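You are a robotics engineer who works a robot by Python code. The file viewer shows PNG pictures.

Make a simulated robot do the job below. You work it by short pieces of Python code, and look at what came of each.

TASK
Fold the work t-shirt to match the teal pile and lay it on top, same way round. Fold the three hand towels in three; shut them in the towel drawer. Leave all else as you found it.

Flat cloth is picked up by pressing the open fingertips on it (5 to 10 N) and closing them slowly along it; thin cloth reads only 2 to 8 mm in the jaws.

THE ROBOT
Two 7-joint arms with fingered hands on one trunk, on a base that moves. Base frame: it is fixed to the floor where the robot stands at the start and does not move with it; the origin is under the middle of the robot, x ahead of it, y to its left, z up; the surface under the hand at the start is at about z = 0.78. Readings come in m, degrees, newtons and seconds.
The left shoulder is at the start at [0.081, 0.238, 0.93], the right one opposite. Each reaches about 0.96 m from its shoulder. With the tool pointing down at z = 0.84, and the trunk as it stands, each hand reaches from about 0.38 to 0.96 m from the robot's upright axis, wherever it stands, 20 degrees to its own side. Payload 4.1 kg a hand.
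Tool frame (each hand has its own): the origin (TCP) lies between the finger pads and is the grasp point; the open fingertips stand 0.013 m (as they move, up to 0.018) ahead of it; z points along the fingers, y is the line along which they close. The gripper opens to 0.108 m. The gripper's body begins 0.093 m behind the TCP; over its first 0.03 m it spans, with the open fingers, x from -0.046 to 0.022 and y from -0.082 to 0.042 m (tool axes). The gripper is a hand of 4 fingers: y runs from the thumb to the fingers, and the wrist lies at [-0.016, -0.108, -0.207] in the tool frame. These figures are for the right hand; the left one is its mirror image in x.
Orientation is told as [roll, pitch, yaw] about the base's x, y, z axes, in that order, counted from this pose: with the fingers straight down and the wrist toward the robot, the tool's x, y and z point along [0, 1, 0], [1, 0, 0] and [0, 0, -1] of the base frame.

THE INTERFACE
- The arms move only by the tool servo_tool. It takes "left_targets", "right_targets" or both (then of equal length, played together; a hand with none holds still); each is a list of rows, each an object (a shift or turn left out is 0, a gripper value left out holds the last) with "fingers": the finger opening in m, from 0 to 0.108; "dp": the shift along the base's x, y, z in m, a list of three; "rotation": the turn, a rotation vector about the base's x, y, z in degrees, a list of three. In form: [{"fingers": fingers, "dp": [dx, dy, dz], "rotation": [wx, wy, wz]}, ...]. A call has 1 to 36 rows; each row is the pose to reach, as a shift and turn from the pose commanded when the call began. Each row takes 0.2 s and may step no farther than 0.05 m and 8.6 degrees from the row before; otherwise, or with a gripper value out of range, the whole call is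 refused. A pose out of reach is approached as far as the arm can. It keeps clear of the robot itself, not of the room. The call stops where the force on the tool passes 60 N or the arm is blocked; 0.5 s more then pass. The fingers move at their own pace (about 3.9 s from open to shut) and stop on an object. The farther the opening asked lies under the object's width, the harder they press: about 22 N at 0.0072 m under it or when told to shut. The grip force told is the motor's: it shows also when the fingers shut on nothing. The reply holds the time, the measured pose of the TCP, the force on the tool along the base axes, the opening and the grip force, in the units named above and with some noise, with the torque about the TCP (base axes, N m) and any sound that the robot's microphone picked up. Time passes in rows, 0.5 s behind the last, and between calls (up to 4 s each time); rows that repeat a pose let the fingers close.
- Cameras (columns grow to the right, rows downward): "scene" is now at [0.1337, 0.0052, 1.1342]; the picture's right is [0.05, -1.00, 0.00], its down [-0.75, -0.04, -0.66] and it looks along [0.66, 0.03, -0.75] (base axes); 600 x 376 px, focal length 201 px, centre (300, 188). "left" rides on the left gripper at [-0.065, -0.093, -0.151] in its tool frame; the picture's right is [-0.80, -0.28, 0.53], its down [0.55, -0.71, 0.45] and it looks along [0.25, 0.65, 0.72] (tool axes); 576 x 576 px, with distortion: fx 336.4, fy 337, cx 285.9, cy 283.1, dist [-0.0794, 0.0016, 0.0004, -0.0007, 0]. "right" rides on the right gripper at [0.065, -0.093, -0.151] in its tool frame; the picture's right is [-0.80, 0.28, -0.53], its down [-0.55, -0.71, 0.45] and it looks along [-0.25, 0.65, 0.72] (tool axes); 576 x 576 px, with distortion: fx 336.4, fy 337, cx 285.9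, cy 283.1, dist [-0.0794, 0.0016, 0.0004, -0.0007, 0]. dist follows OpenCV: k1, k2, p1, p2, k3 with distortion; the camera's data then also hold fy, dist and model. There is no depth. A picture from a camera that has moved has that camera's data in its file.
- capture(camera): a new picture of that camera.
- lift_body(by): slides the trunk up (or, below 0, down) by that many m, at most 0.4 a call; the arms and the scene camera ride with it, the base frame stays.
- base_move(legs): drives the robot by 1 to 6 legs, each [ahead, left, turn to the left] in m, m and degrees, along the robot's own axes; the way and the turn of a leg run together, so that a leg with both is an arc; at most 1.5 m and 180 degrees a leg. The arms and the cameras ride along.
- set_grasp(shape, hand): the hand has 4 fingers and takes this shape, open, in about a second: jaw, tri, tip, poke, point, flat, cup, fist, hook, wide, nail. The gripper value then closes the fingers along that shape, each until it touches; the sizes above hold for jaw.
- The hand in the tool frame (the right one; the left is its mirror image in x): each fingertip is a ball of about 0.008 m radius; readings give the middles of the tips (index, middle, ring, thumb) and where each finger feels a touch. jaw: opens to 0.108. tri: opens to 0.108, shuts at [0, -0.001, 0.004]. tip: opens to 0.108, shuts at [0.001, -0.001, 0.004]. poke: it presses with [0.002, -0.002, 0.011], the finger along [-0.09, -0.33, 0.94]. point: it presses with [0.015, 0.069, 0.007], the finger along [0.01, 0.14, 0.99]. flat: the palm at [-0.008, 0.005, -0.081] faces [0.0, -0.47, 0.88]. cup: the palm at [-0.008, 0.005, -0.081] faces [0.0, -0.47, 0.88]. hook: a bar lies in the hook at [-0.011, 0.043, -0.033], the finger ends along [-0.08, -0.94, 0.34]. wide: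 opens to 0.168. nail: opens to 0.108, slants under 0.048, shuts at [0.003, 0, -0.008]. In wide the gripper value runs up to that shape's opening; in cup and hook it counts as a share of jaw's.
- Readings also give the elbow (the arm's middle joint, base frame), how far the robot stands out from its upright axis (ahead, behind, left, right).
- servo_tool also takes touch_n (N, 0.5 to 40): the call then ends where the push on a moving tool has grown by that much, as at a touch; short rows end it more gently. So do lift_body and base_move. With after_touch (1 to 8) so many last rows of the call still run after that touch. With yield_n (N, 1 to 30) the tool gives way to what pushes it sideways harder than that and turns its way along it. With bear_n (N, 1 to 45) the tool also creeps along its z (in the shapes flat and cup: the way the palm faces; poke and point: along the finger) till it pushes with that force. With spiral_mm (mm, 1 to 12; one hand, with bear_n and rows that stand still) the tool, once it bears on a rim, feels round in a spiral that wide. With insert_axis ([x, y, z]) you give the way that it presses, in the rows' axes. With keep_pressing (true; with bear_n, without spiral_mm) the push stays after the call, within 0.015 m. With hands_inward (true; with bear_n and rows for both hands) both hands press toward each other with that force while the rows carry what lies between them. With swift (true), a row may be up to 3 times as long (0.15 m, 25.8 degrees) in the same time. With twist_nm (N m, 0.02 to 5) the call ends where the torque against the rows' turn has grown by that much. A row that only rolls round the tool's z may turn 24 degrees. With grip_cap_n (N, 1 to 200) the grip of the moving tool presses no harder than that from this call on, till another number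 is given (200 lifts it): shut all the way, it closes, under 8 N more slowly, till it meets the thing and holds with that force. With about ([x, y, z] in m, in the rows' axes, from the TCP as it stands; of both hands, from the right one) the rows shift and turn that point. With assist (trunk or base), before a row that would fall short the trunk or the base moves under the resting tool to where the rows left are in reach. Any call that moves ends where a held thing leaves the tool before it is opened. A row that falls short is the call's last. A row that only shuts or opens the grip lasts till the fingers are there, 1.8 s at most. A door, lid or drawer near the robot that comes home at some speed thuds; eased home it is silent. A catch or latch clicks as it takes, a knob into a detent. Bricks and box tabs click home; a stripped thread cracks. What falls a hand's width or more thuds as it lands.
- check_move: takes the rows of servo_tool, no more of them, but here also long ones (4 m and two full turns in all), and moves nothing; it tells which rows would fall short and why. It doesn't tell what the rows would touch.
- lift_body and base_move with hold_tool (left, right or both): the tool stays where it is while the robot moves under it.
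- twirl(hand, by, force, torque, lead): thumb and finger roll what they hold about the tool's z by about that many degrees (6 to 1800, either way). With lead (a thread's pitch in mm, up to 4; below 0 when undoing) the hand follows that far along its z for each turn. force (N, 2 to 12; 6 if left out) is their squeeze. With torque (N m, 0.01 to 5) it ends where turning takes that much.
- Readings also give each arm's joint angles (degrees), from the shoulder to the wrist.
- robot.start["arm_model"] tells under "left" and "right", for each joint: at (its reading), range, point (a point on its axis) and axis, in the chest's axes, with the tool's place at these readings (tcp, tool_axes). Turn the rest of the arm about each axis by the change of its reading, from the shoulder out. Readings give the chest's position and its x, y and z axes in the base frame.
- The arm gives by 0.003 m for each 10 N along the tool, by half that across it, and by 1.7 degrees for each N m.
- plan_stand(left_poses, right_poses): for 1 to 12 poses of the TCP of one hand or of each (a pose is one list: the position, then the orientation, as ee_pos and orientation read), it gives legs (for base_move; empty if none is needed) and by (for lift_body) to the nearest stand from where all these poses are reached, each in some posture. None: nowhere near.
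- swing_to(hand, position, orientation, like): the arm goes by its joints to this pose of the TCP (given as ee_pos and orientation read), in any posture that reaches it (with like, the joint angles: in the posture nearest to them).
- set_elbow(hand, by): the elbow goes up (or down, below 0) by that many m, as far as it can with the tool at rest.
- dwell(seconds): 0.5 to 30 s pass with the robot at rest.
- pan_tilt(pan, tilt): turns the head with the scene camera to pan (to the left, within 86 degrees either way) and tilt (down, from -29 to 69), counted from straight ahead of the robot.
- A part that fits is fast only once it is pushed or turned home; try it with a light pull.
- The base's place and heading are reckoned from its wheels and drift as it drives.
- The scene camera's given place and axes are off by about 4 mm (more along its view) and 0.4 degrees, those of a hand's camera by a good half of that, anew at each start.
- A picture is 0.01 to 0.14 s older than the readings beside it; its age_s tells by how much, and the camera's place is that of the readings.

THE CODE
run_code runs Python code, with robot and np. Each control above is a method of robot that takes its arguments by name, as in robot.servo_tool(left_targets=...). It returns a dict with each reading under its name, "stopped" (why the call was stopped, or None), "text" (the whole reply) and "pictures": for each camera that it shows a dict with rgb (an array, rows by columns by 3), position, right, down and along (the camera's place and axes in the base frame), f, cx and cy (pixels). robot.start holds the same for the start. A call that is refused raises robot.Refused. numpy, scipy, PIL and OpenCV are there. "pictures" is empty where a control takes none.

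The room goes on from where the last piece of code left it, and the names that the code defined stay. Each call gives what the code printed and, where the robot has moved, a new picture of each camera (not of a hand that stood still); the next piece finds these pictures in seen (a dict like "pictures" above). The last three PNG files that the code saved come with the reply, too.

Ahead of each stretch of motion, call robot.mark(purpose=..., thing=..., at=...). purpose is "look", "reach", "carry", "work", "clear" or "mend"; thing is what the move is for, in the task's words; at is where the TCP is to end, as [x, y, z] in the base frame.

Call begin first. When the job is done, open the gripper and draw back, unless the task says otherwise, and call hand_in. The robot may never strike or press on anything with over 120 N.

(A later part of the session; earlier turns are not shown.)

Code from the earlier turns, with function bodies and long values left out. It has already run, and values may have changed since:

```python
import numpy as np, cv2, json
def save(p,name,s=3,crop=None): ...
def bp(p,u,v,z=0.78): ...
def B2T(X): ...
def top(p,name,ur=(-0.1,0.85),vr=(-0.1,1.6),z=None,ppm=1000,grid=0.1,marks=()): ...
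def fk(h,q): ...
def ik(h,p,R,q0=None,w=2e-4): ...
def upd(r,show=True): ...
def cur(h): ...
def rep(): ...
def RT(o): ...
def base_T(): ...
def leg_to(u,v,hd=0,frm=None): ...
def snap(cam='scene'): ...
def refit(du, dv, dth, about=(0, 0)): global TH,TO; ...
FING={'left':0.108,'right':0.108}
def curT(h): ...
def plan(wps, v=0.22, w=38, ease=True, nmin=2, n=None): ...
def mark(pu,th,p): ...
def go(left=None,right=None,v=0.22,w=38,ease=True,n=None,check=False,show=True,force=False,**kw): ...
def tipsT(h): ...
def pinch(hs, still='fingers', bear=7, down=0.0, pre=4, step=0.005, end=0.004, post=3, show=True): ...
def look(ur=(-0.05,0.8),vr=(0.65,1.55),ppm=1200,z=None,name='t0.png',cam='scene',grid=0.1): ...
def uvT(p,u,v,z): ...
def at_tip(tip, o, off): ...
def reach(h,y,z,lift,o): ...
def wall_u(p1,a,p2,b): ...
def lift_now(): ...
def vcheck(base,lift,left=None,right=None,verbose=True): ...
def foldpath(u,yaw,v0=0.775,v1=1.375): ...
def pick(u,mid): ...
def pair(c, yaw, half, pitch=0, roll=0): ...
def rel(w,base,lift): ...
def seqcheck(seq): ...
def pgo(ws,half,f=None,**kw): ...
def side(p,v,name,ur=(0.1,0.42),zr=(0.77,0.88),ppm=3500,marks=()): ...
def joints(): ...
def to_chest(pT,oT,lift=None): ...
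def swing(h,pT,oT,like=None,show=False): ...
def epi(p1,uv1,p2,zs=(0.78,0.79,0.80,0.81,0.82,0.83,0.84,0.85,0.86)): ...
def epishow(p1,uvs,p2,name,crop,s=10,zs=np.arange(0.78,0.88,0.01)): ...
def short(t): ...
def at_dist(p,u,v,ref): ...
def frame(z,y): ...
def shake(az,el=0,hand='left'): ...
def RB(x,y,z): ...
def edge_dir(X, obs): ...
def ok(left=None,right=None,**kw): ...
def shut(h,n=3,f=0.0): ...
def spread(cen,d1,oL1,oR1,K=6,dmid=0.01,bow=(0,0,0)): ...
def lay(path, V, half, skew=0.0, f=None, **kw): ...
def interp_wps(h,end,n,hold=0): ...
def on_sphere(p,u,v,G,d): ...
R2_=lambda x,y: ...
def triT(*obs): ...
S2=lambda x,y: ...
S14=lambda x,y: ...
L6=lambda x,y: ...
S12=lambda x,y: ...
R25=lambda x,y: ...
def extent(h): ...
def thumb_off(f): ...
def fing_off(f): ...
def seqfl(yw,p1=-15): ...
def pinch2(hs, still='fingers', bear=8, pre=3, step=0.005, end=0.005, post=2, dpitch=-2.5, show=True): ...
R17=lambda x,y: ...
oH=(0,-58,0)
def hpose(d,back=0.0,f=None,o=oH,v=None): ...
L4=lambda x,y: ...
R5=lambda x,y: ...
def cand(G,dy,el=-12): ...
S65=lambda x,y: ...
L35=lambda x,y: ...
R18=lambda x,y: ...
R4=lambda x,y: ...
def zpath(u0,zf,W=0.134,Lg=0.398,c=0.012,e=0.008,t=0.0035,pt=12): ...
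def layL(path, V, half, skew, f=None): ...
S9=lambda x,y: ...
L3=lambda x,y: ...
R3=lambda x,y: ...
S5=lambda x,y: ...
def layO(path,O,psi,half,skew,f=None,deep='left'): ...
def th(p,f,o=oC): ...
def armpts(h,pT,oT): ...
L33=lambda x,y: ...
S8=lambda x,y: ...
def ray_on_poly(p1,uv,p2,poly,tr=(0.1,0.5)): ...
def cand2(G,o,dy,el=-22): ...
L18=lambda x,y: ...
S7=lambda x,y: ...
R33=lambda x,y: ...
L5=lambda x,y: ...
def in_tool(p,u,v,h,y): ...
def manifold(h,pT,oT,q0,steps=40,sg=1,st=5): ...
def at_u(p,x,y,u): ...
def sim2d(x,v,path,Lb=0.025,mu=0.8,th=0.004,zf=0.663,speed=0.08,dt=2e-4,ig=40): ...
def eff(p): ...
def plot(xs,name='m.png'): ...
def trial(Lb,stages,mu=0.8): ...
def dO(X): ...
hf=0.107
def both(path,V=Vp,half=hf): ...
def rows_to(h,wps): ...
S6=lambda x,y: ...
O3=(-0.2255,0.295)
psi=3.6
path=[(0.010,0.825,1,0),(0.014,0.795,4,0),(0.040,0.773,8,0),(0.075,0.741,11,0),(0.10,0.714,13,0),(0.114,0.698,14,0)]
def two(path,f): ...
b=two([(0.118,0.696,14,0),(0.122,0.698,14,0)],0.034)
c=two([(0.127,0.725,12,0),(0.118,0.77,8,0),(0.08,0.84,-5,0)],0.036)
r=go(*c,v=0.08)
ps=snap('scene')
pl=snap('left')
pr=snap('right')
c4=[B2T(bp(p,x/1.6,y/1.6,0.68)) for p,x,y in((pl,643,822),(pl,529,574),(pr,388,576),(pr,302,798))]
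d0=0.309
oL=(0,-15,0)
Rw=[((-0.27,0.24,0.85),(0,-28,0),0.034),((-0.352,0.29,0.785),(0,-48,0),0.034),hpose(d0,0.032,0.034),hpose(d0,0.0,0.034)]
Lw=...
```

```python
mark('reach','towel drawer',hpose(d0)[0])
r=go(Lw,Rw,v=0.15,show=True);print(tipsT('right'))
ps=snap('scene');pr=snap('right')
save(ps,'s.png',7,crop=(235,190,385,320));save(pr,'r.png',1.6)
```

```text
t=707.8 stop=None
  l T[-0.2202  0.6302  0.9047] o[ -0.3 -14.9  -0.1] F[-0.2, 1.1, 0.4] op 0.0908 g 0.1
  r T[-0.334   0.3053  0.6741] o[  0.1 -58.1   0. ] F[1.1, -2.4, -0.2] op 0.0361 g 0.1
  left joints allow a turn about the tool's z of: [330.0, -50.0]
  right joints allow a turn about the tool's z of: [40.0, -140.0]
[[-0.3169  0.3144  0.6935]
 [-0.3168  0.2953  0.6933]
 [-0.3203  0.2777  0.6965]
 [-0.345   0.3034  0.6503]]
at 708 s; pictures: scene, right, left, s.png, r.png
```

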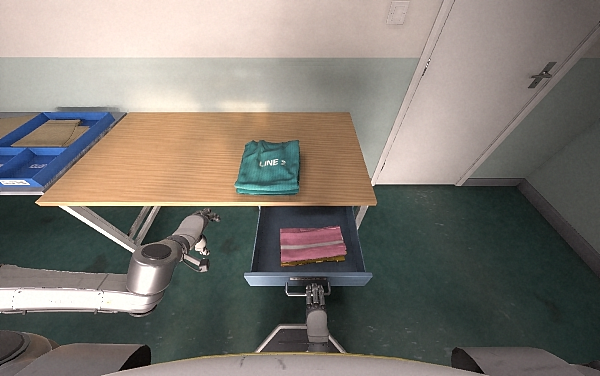

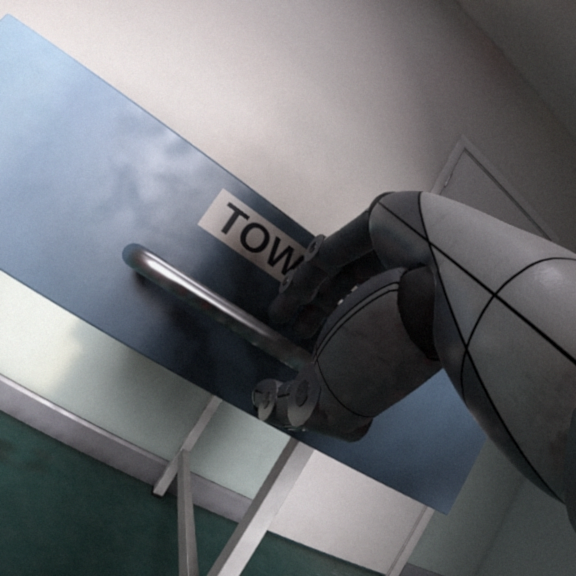

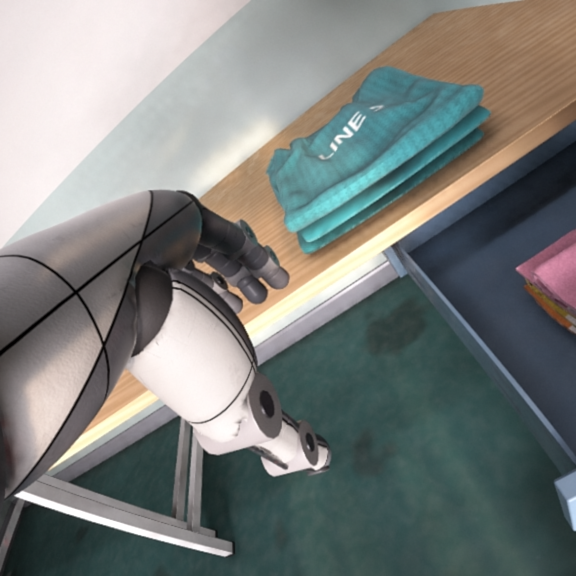

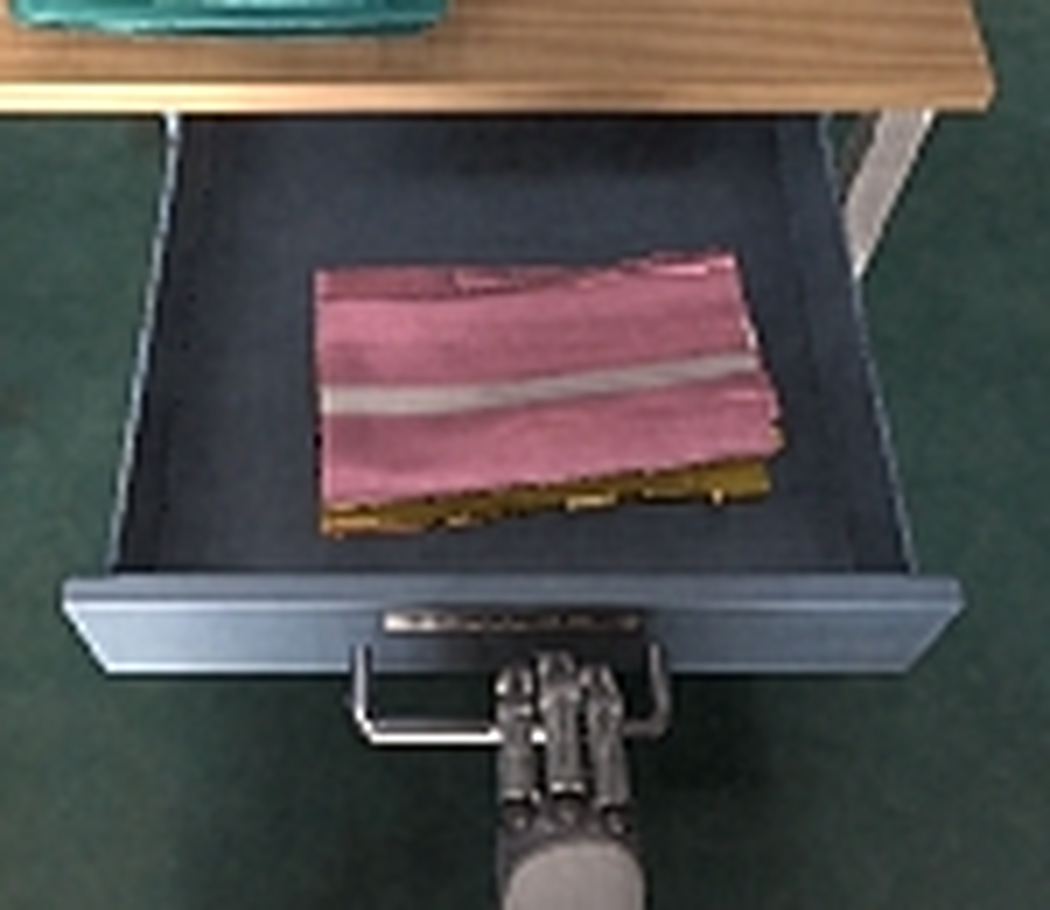

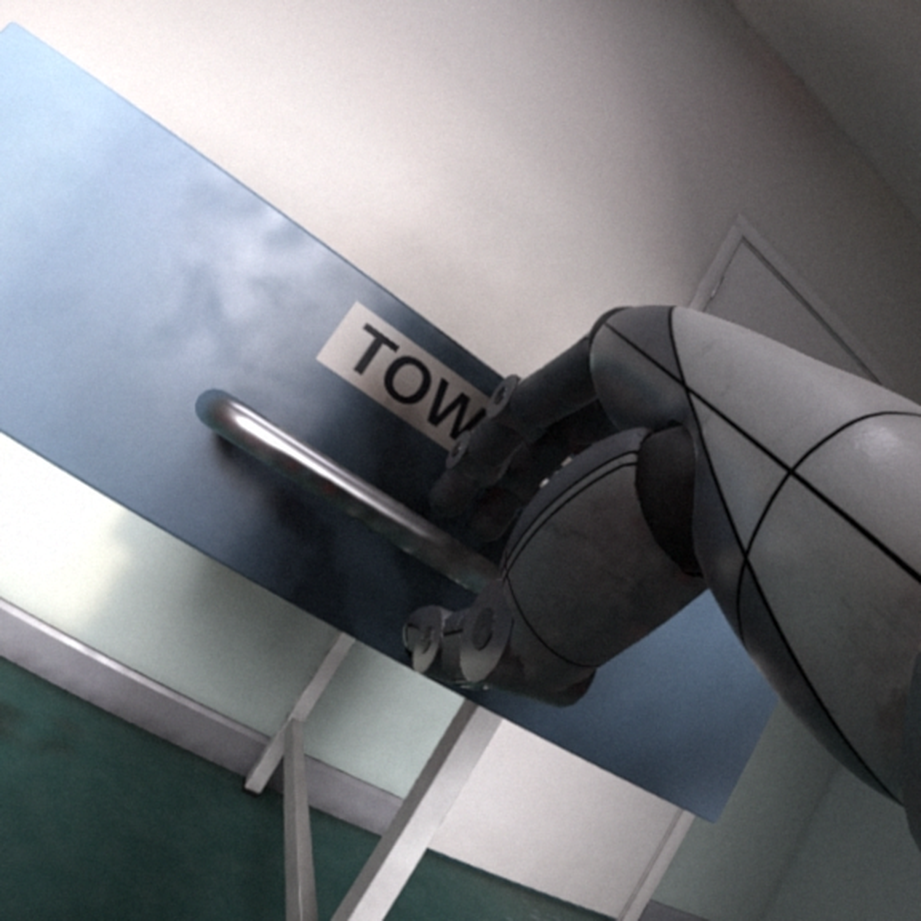

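```python
shut('right',2,0.003)
mark('work','towel drawer',hpose(0.018)[0])
r=go(right=[hpose(0.018,0.0,0.003)],v=0.10)
ps=snap('scene');pr=snap('right')
save(ps,'s.png',7,crop=(235,150,385,270));save(pr,'r.png',1.6)
```

```text
t=709.9 stop=None
  l T[-0.2198  0.6301  0.9046] o[ -0.2 -14.9  -0. ] F[-0.2, 1.2, 0.4] op 0.0908 g 0.1
  r T[-0.3329  0.3047  0.6732] o[ -0.1 -58.1   0.2] F[2.8, -2.1, 0.1] op 0.0063 g 11.1
  right_touch: [[0.0078, 0.0024, -0.0018], [-0.0099, 0.0029, -0.0015], [-0.0278, 0.004, -0.0015], [0.0004, -0.0069, -0.0032]]
  right joints allow a turn about the tool's z of: [40.0, -140.0]
t=712.2 stop=stopped in row 7 (right hand): the held thing left the tool; the commanded pose is now the measured one
  l T[-0.2197  0.63    0.9045] o[ -0.3 -14.9  -0.1] F[-0.7, 0.6, -1.0] op 0.0908 g 0.0
  r T[-0.2218  0.3048  0.6724] o[  0.1 -58.2  -0.1] F[-1.6, -3.0, -6.2] op 0.0023 g 0.0
  right_touch: [-, -, -, [0.0011, -0.0128, -0.0142]]
  right joints allow a turn about the tool's z of: [40.0, -140.0]
  stopped in row 7 (right hand): the held thing left the tool; the commanded pose is now the measured one
at 712 s; pictures: scene, right, s.png, r.png
```

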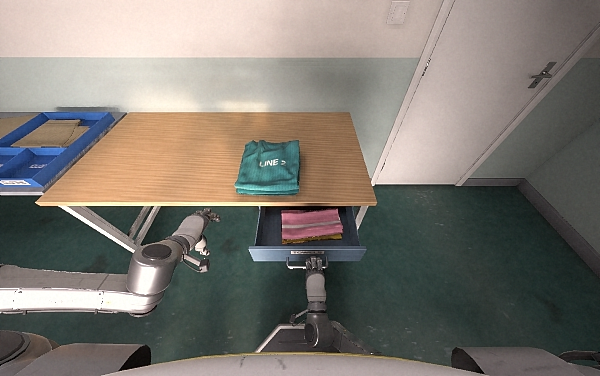

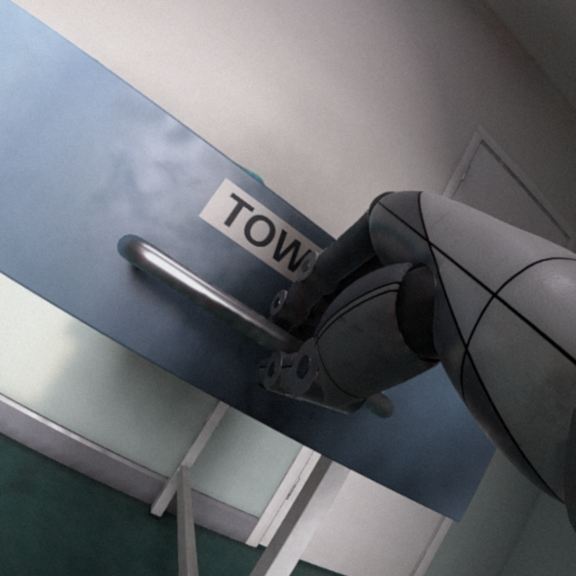

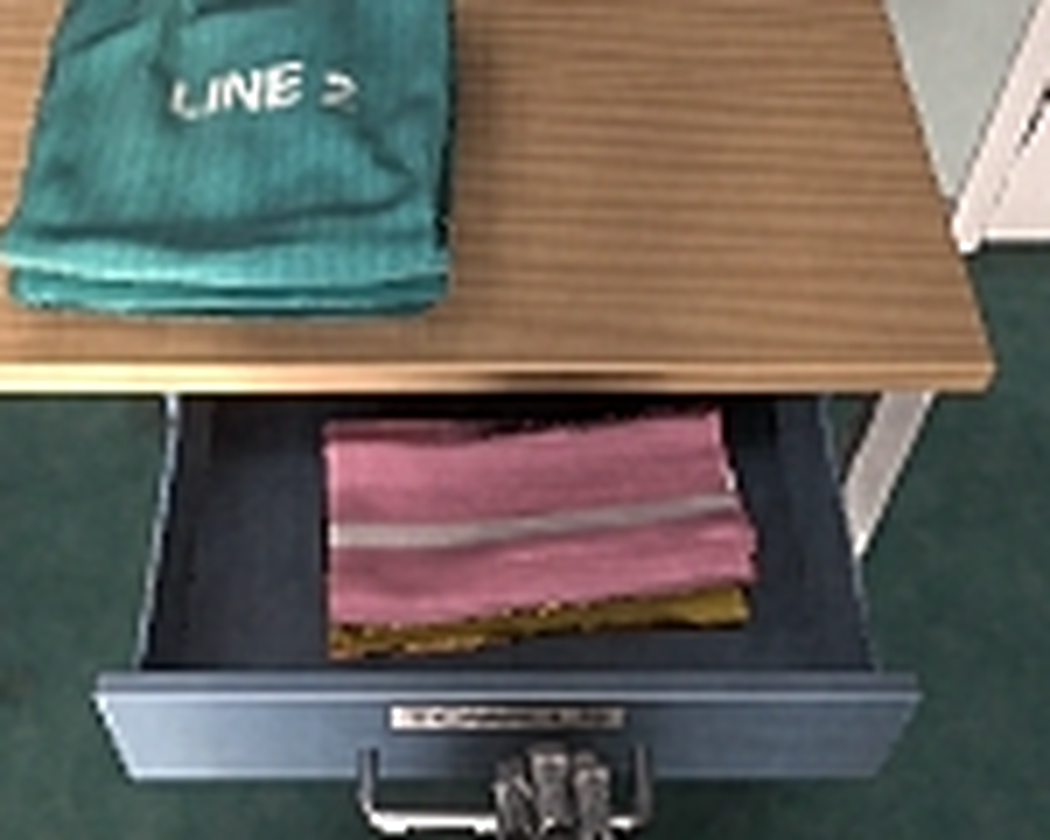

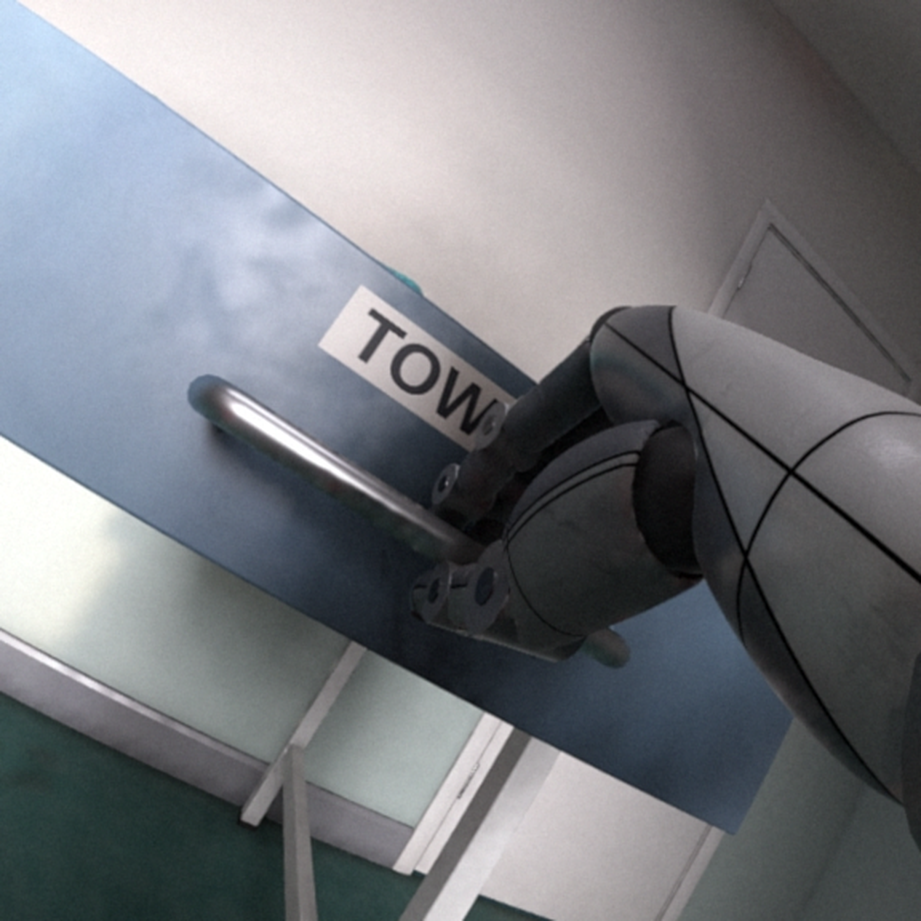

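```python
mark('work','towel drawer',(-0.012,0.305,0.67))
r=go(right=[((-0.20,0.305,0.6705),oH,0.003),((-0.036,0.305,0.6705),oH,0.003)],v=0.09)
if not r['stopped']:
    r=go(right=[((-0.004,0.305,0.6705),oH,0.003)],n=10,ease=False,touch_n=9)
print(r['text'][-500:])
ps=snap('scene');pr=snap('right');pl=snap('left')
save(ps,'s.png',7,crop=(235,150,385,270));save(pr,'r.png',1.6);save(pl,'l.png',1.6)
```

```text
t=715.3 stop=None
  l T[-0.2198  0.6301  0.9045] o[ -0.3 -14.9  -0.1] F[-0.7, 0.6, -1.0] op 0.0908 g 0.0
  r T[-0.036   0.3055  0.6708] o[  0.1 -58.3  -0.1] F[-4.2, -2.4, -5.2] op 0.0034 g 0.1
  right_touch: [-, -, -, [0.0009, -0.012, -0.0183]]
  right joints allow a turn about the tool's z of: [10.0, -280.0]
t=717.8 stop=None
  l T[-0.2198  0.6302  0.9045] o[ -0.3 -14.9  -0.1] F[-1.2, 1.0, -0.2] op 0.0908 g 0.1
  r T[-0.0057  0.3051  0.6698] o[  0.1 -57.9   0.1] F[-6.5, -4.7, -5.1] op 0.0044 g 0.0
  right_touch: [[0.0041, 0.0119, 0.0135], [-0.0086, 0.03, 0.0013], -, [0.0012, -0.0131, -0.0204]]
  right joints allow a turn about the tool's z of: [0.0, -250.0]
  heard: thud
], -, [0.0012, -0.0131, -0.0204]]
right_joint angles: [27.2, -3.8, -47.9, 10.2, -118.9, -64.6, 164.8]
right_elbow: [0.274, -0.248, 0.961]
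right joints allow a turn about the tool's z of: [0.0, -250.0]
trunk travel left (down, up): [-0.8, 0.14]
robot x, y, heading: [-0.0346, -0.1953, 24.8]
stands out: [0.66, 0.29, 0.67, 0.31]
chest position: [-0.0318, -0.1926, 1.2927]
chest axes: [[0.9087, 0.4174, -0.0027], [-0.4174, 0.9087, -0.0018], [0.0017, 0.0028, 1.0]]
head pan, tilt: [0.0, 49.9]
heard: thud
at 718 s; pictures: scene, right, s.png, r.png, l.png
```

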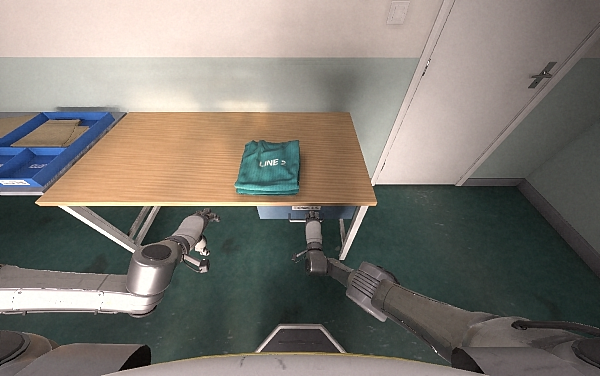

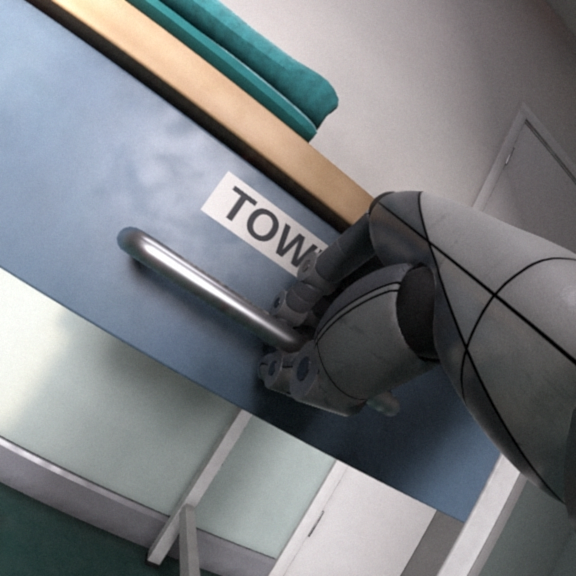

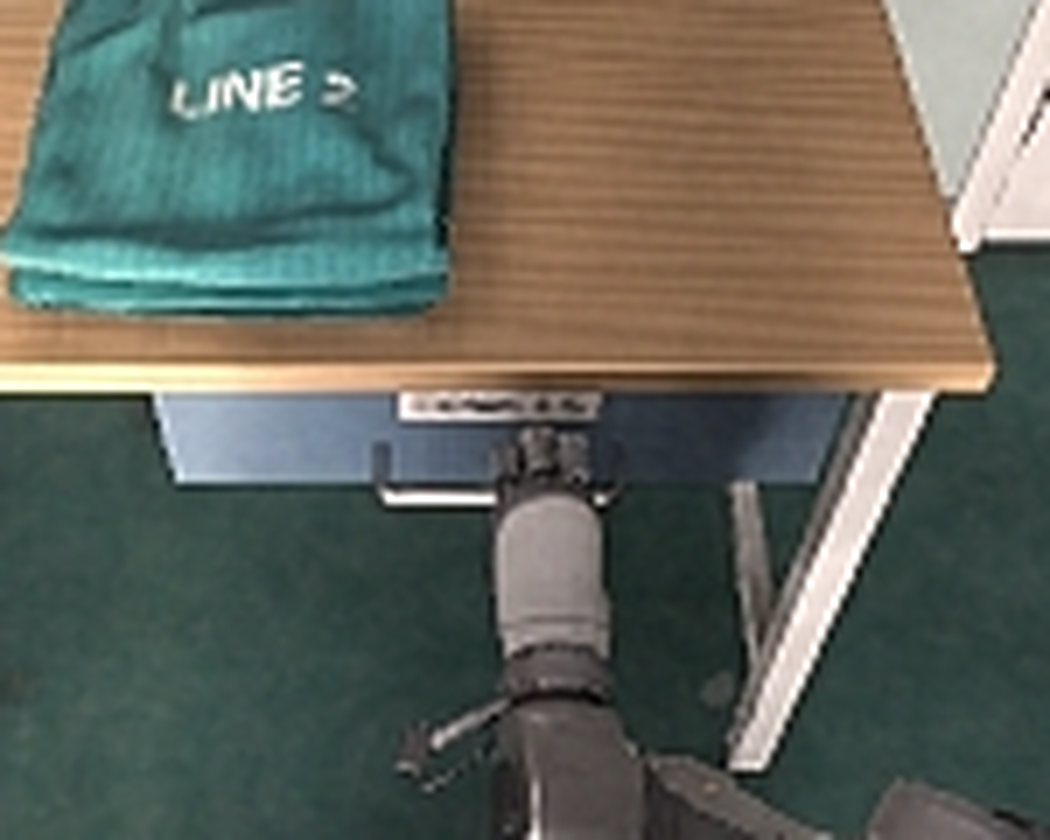

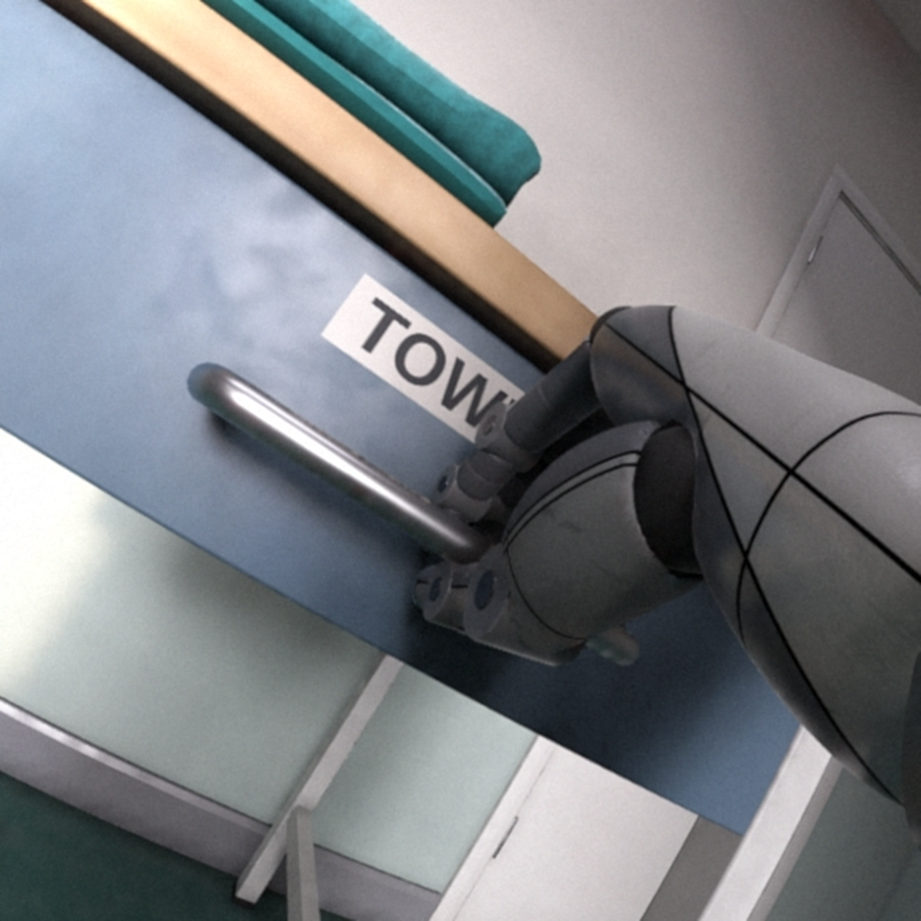

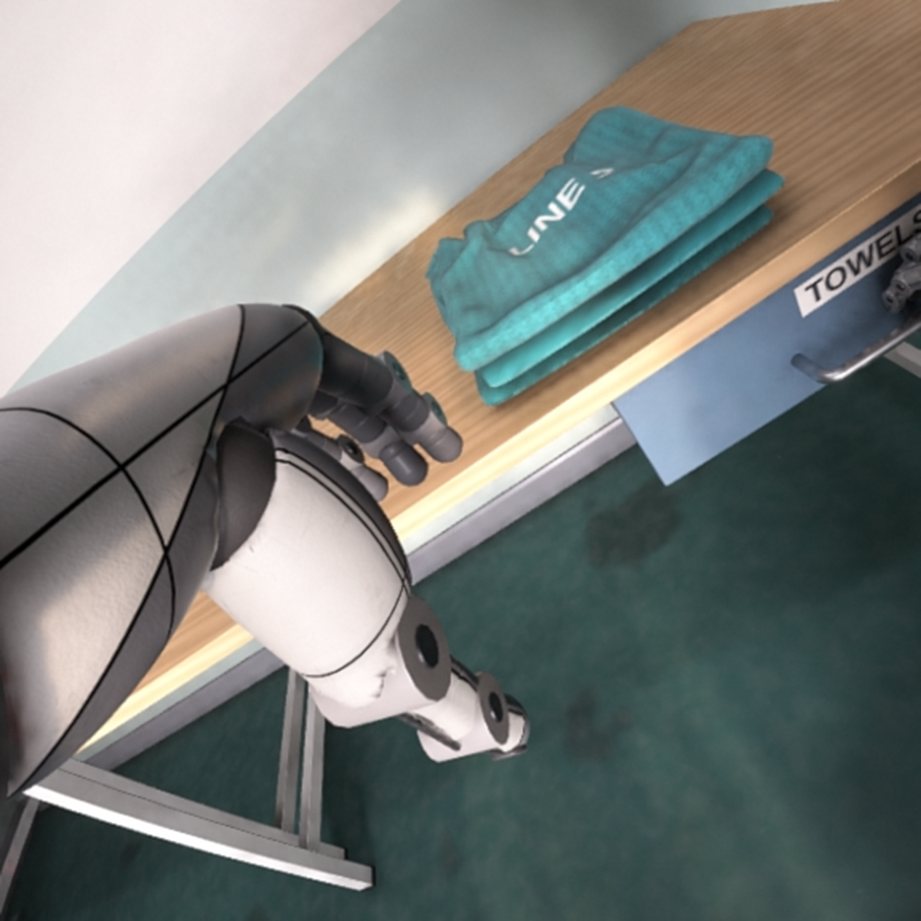

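```python
u0=curT('right')[0][0]
w=[((u0+du,0.305,0.670+dz),oH,f) for du,dz,f in[(-0.003,0,0.012),(-0.005,0,0.017),(-0.007,0,0.022),(-0.009,0,0.027),(-0.011,0.001,0.032),(-0.013,0.002,0.037),(-0.016,0.004,0.042),(-0.022,0.007,0.046),(-0.032,0.013,0.05),(-0.047,0.023,0.055)]]
p0=np.array(w[-1][0]);p1=np.array((-0.22,0.17,0.87))
for s_ in (0.07,0.18,0.32,0.47,0.62,0.76,0.88,0.96,1.0):
    w.append((tuple(p0+(p1-p0)*s_),(0,-58+36*s_,0),0.055+0.04*s_))
rows=rows_to('right',w);print(robot.check_move(right_targets=rows)['text'][:200])
mark('clear','towel drawer',p1)
r=upd(robot.servo_tool(right_targets=rows));FING['right']=0.095
ps=snap('scene');pr=snap('right');pl=snap('left')
save(ps,'s.png',2);save(pr,'r.png',1.6);save(pl,'l.png',1.6)
```

```text
every row is in reach
right fingertips at the last pose, as now bent (base frame): [[0.437, -0.162, 0.871], [0.445, -0.179, 0.871], [0.453, -0.196, 0.875], [0.424, -0.178, 0.865]]
t=722.0 stop=None
  l T[-0.2199  0.6299  0.9046] o[ -0.2 -14.9  -0. ] F[-0.7, 1.1, -0.9] op 0.0908 g 0.1
  r T[-0.218   0.17    0.8715] o[  0.  -21.9  -0.3] F[-0.1, 0.2, 0.1] op 0.0923 g 0.1
  right joints allow a turn about the tool's z of: [50.0, -330.0]
at 722 s; pictures: scene, right, s.png, r.png, l.png
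```

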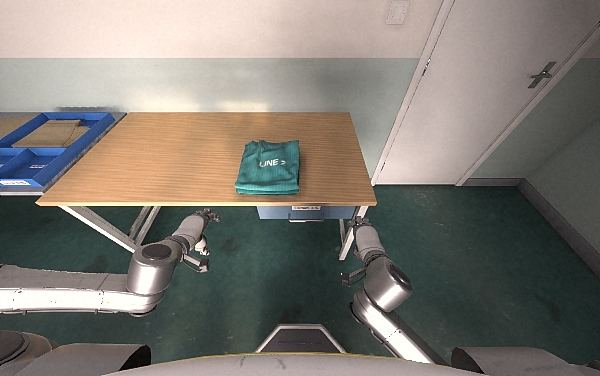

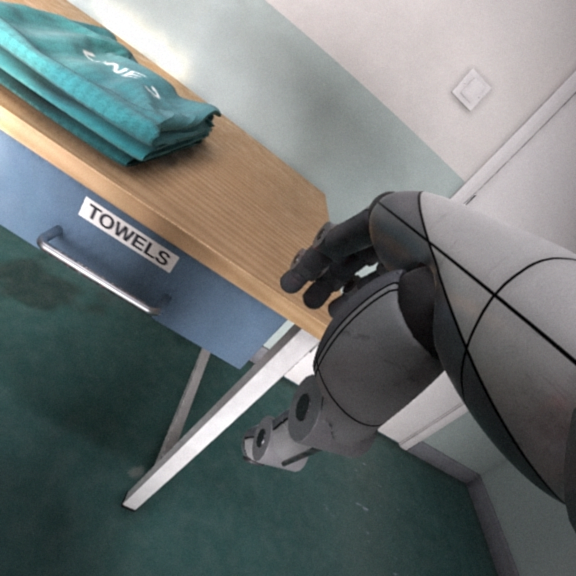

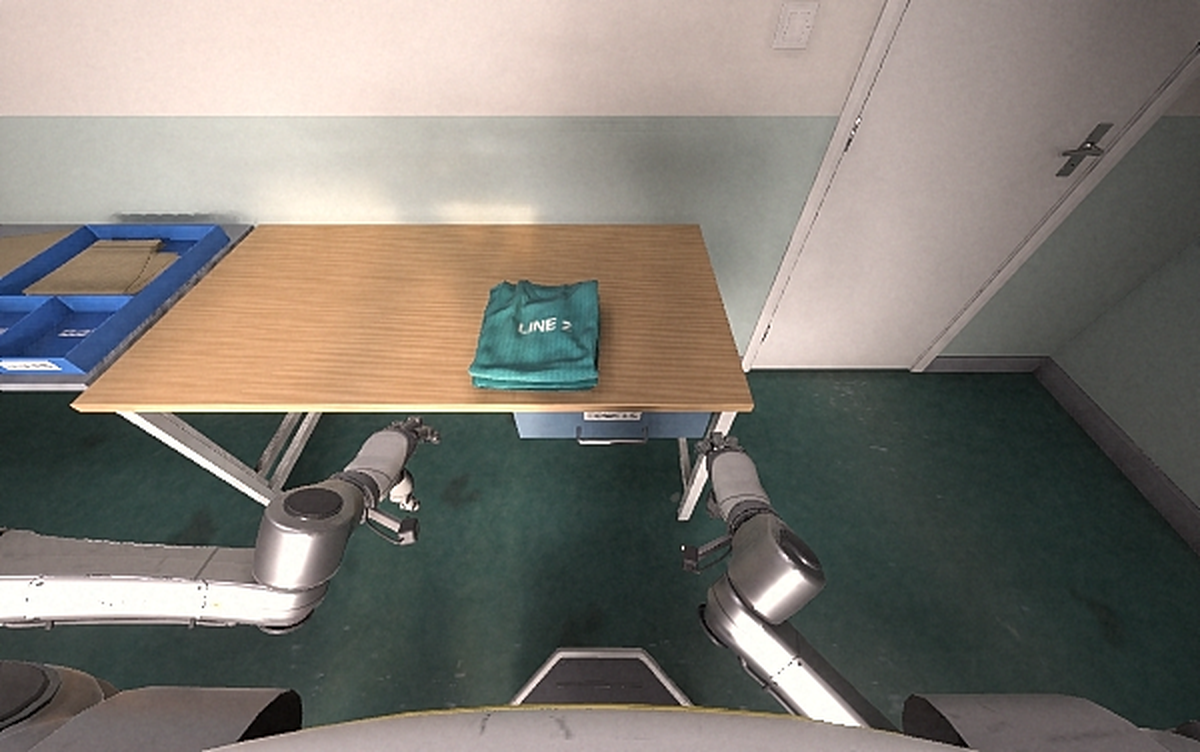

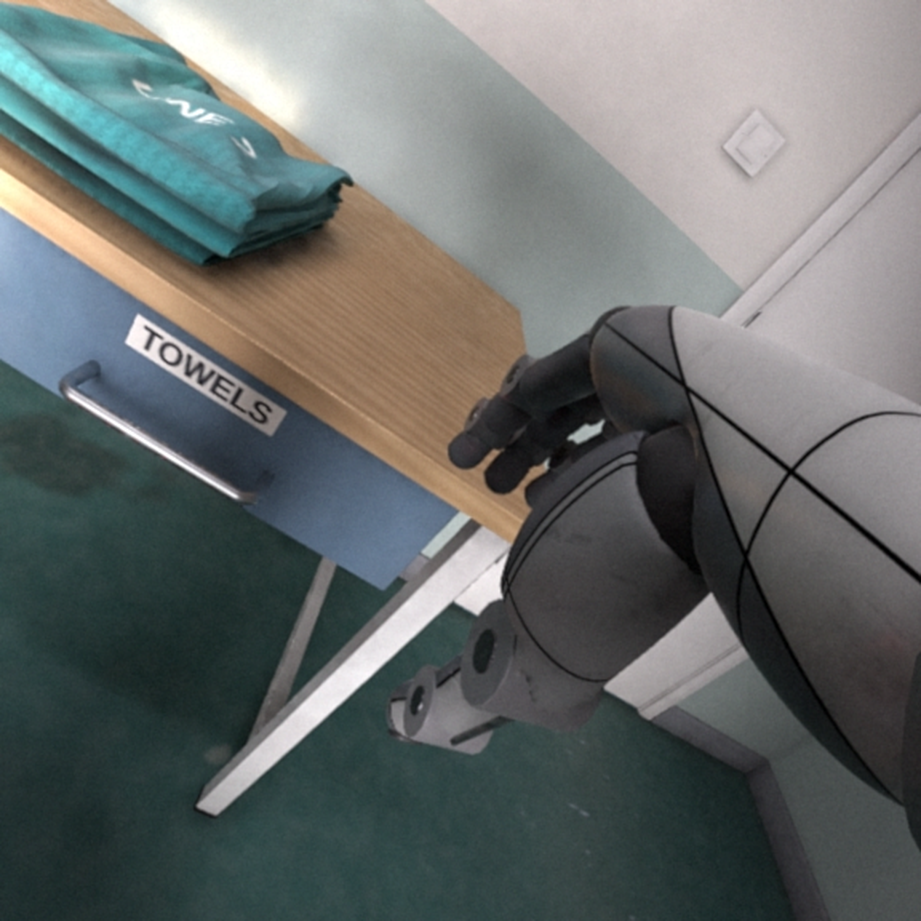

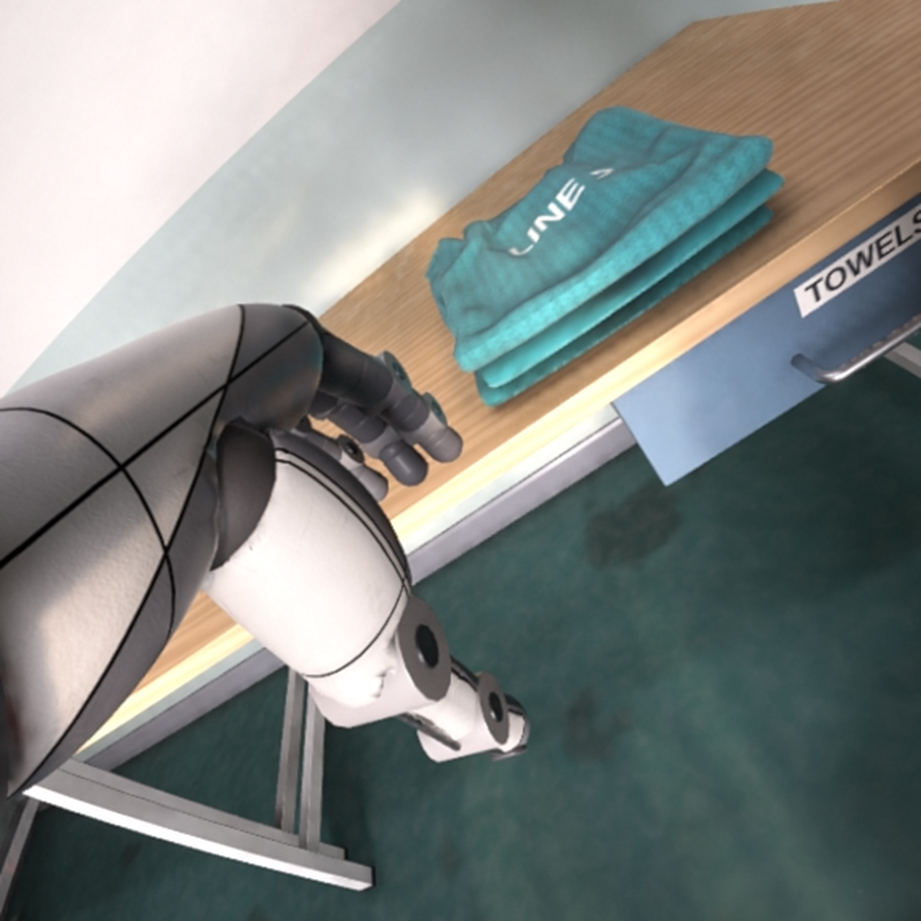

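```python
print('label corners',triT((pl,795/1.6,291/1.6),(pr,138/1.6,314/1.6)),triT((pl,803/1.6,317/1.6),(pr,125/1.6,343/1.6)))
print('bar',triT((pl,829/1.6,378/1.6),(pr,67/1.6,391/1.6)))
print('table edge',[B2T(bp(p,x/1.6,y/1.6,0.78)).round(3) for p,x,y in((pl,600,372),(pl,900,185),(pr,0,172),(pr,400,440))])
p0=robot.start['pictures']['scene'];save(p0,'s0.png',2)
top(ps,'t.png',(-0.05,0.5),(0.2,0.8),0.86,1400)
```

```text
label corners (array([0.0124, 0.3834, 0.7403]), array([0.0006, 0.0006])) (array([0.0122, 0.3835, 0.7128]), array([0.0001, 0.0001]))
bar (array([-0.0222,  0.3949,  0.6731]), array([0.0009, 0.0009]))
table edge [array([0.012, 0.543, 0.78 ]), array([-0.006,  0.297,  0.78 ]), array([0.003, 0.503, 0.78 ]), array([0.006, 0.17 , 0.78 ])]
at 722 s; pictures: s0.png, t.png
```

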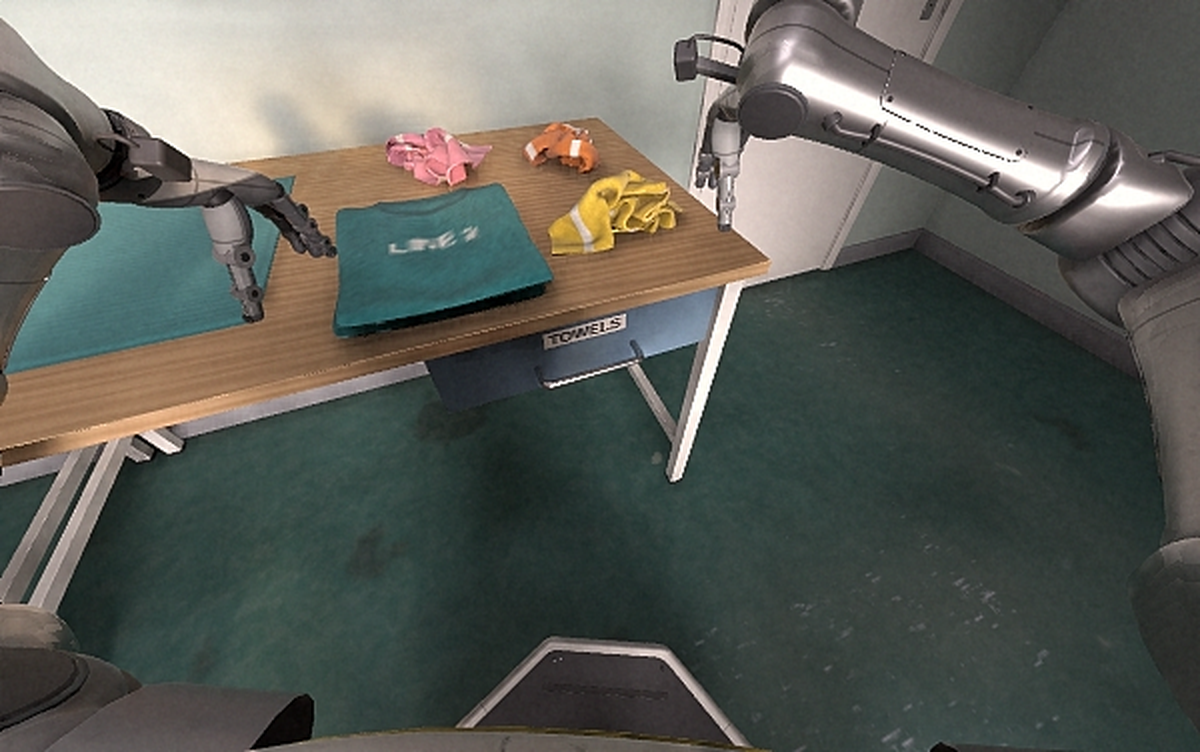

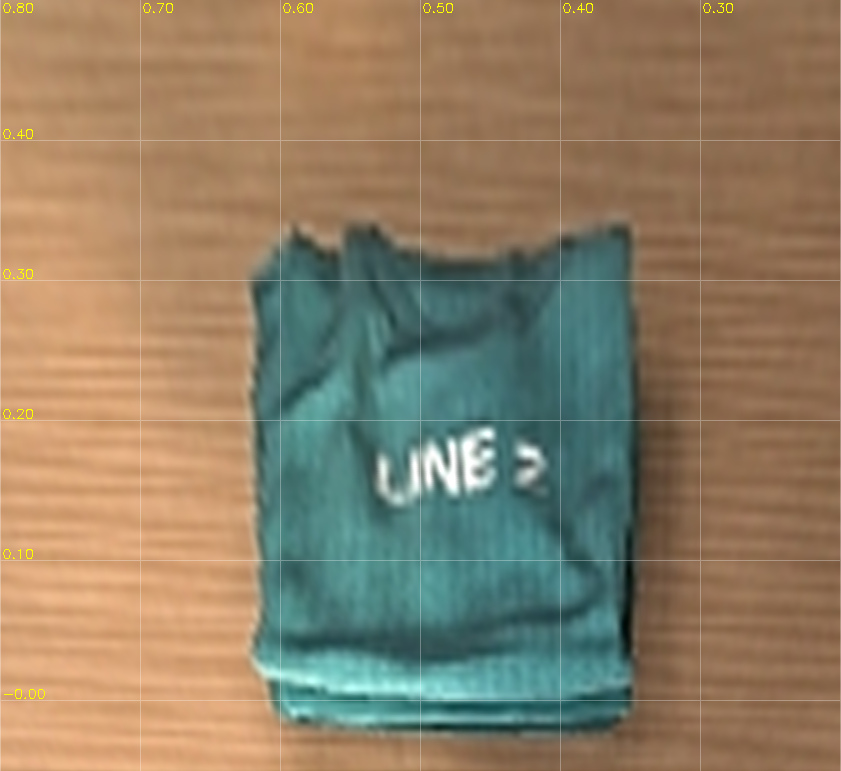

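Request:
hand_in()

```text
Handed in.
```

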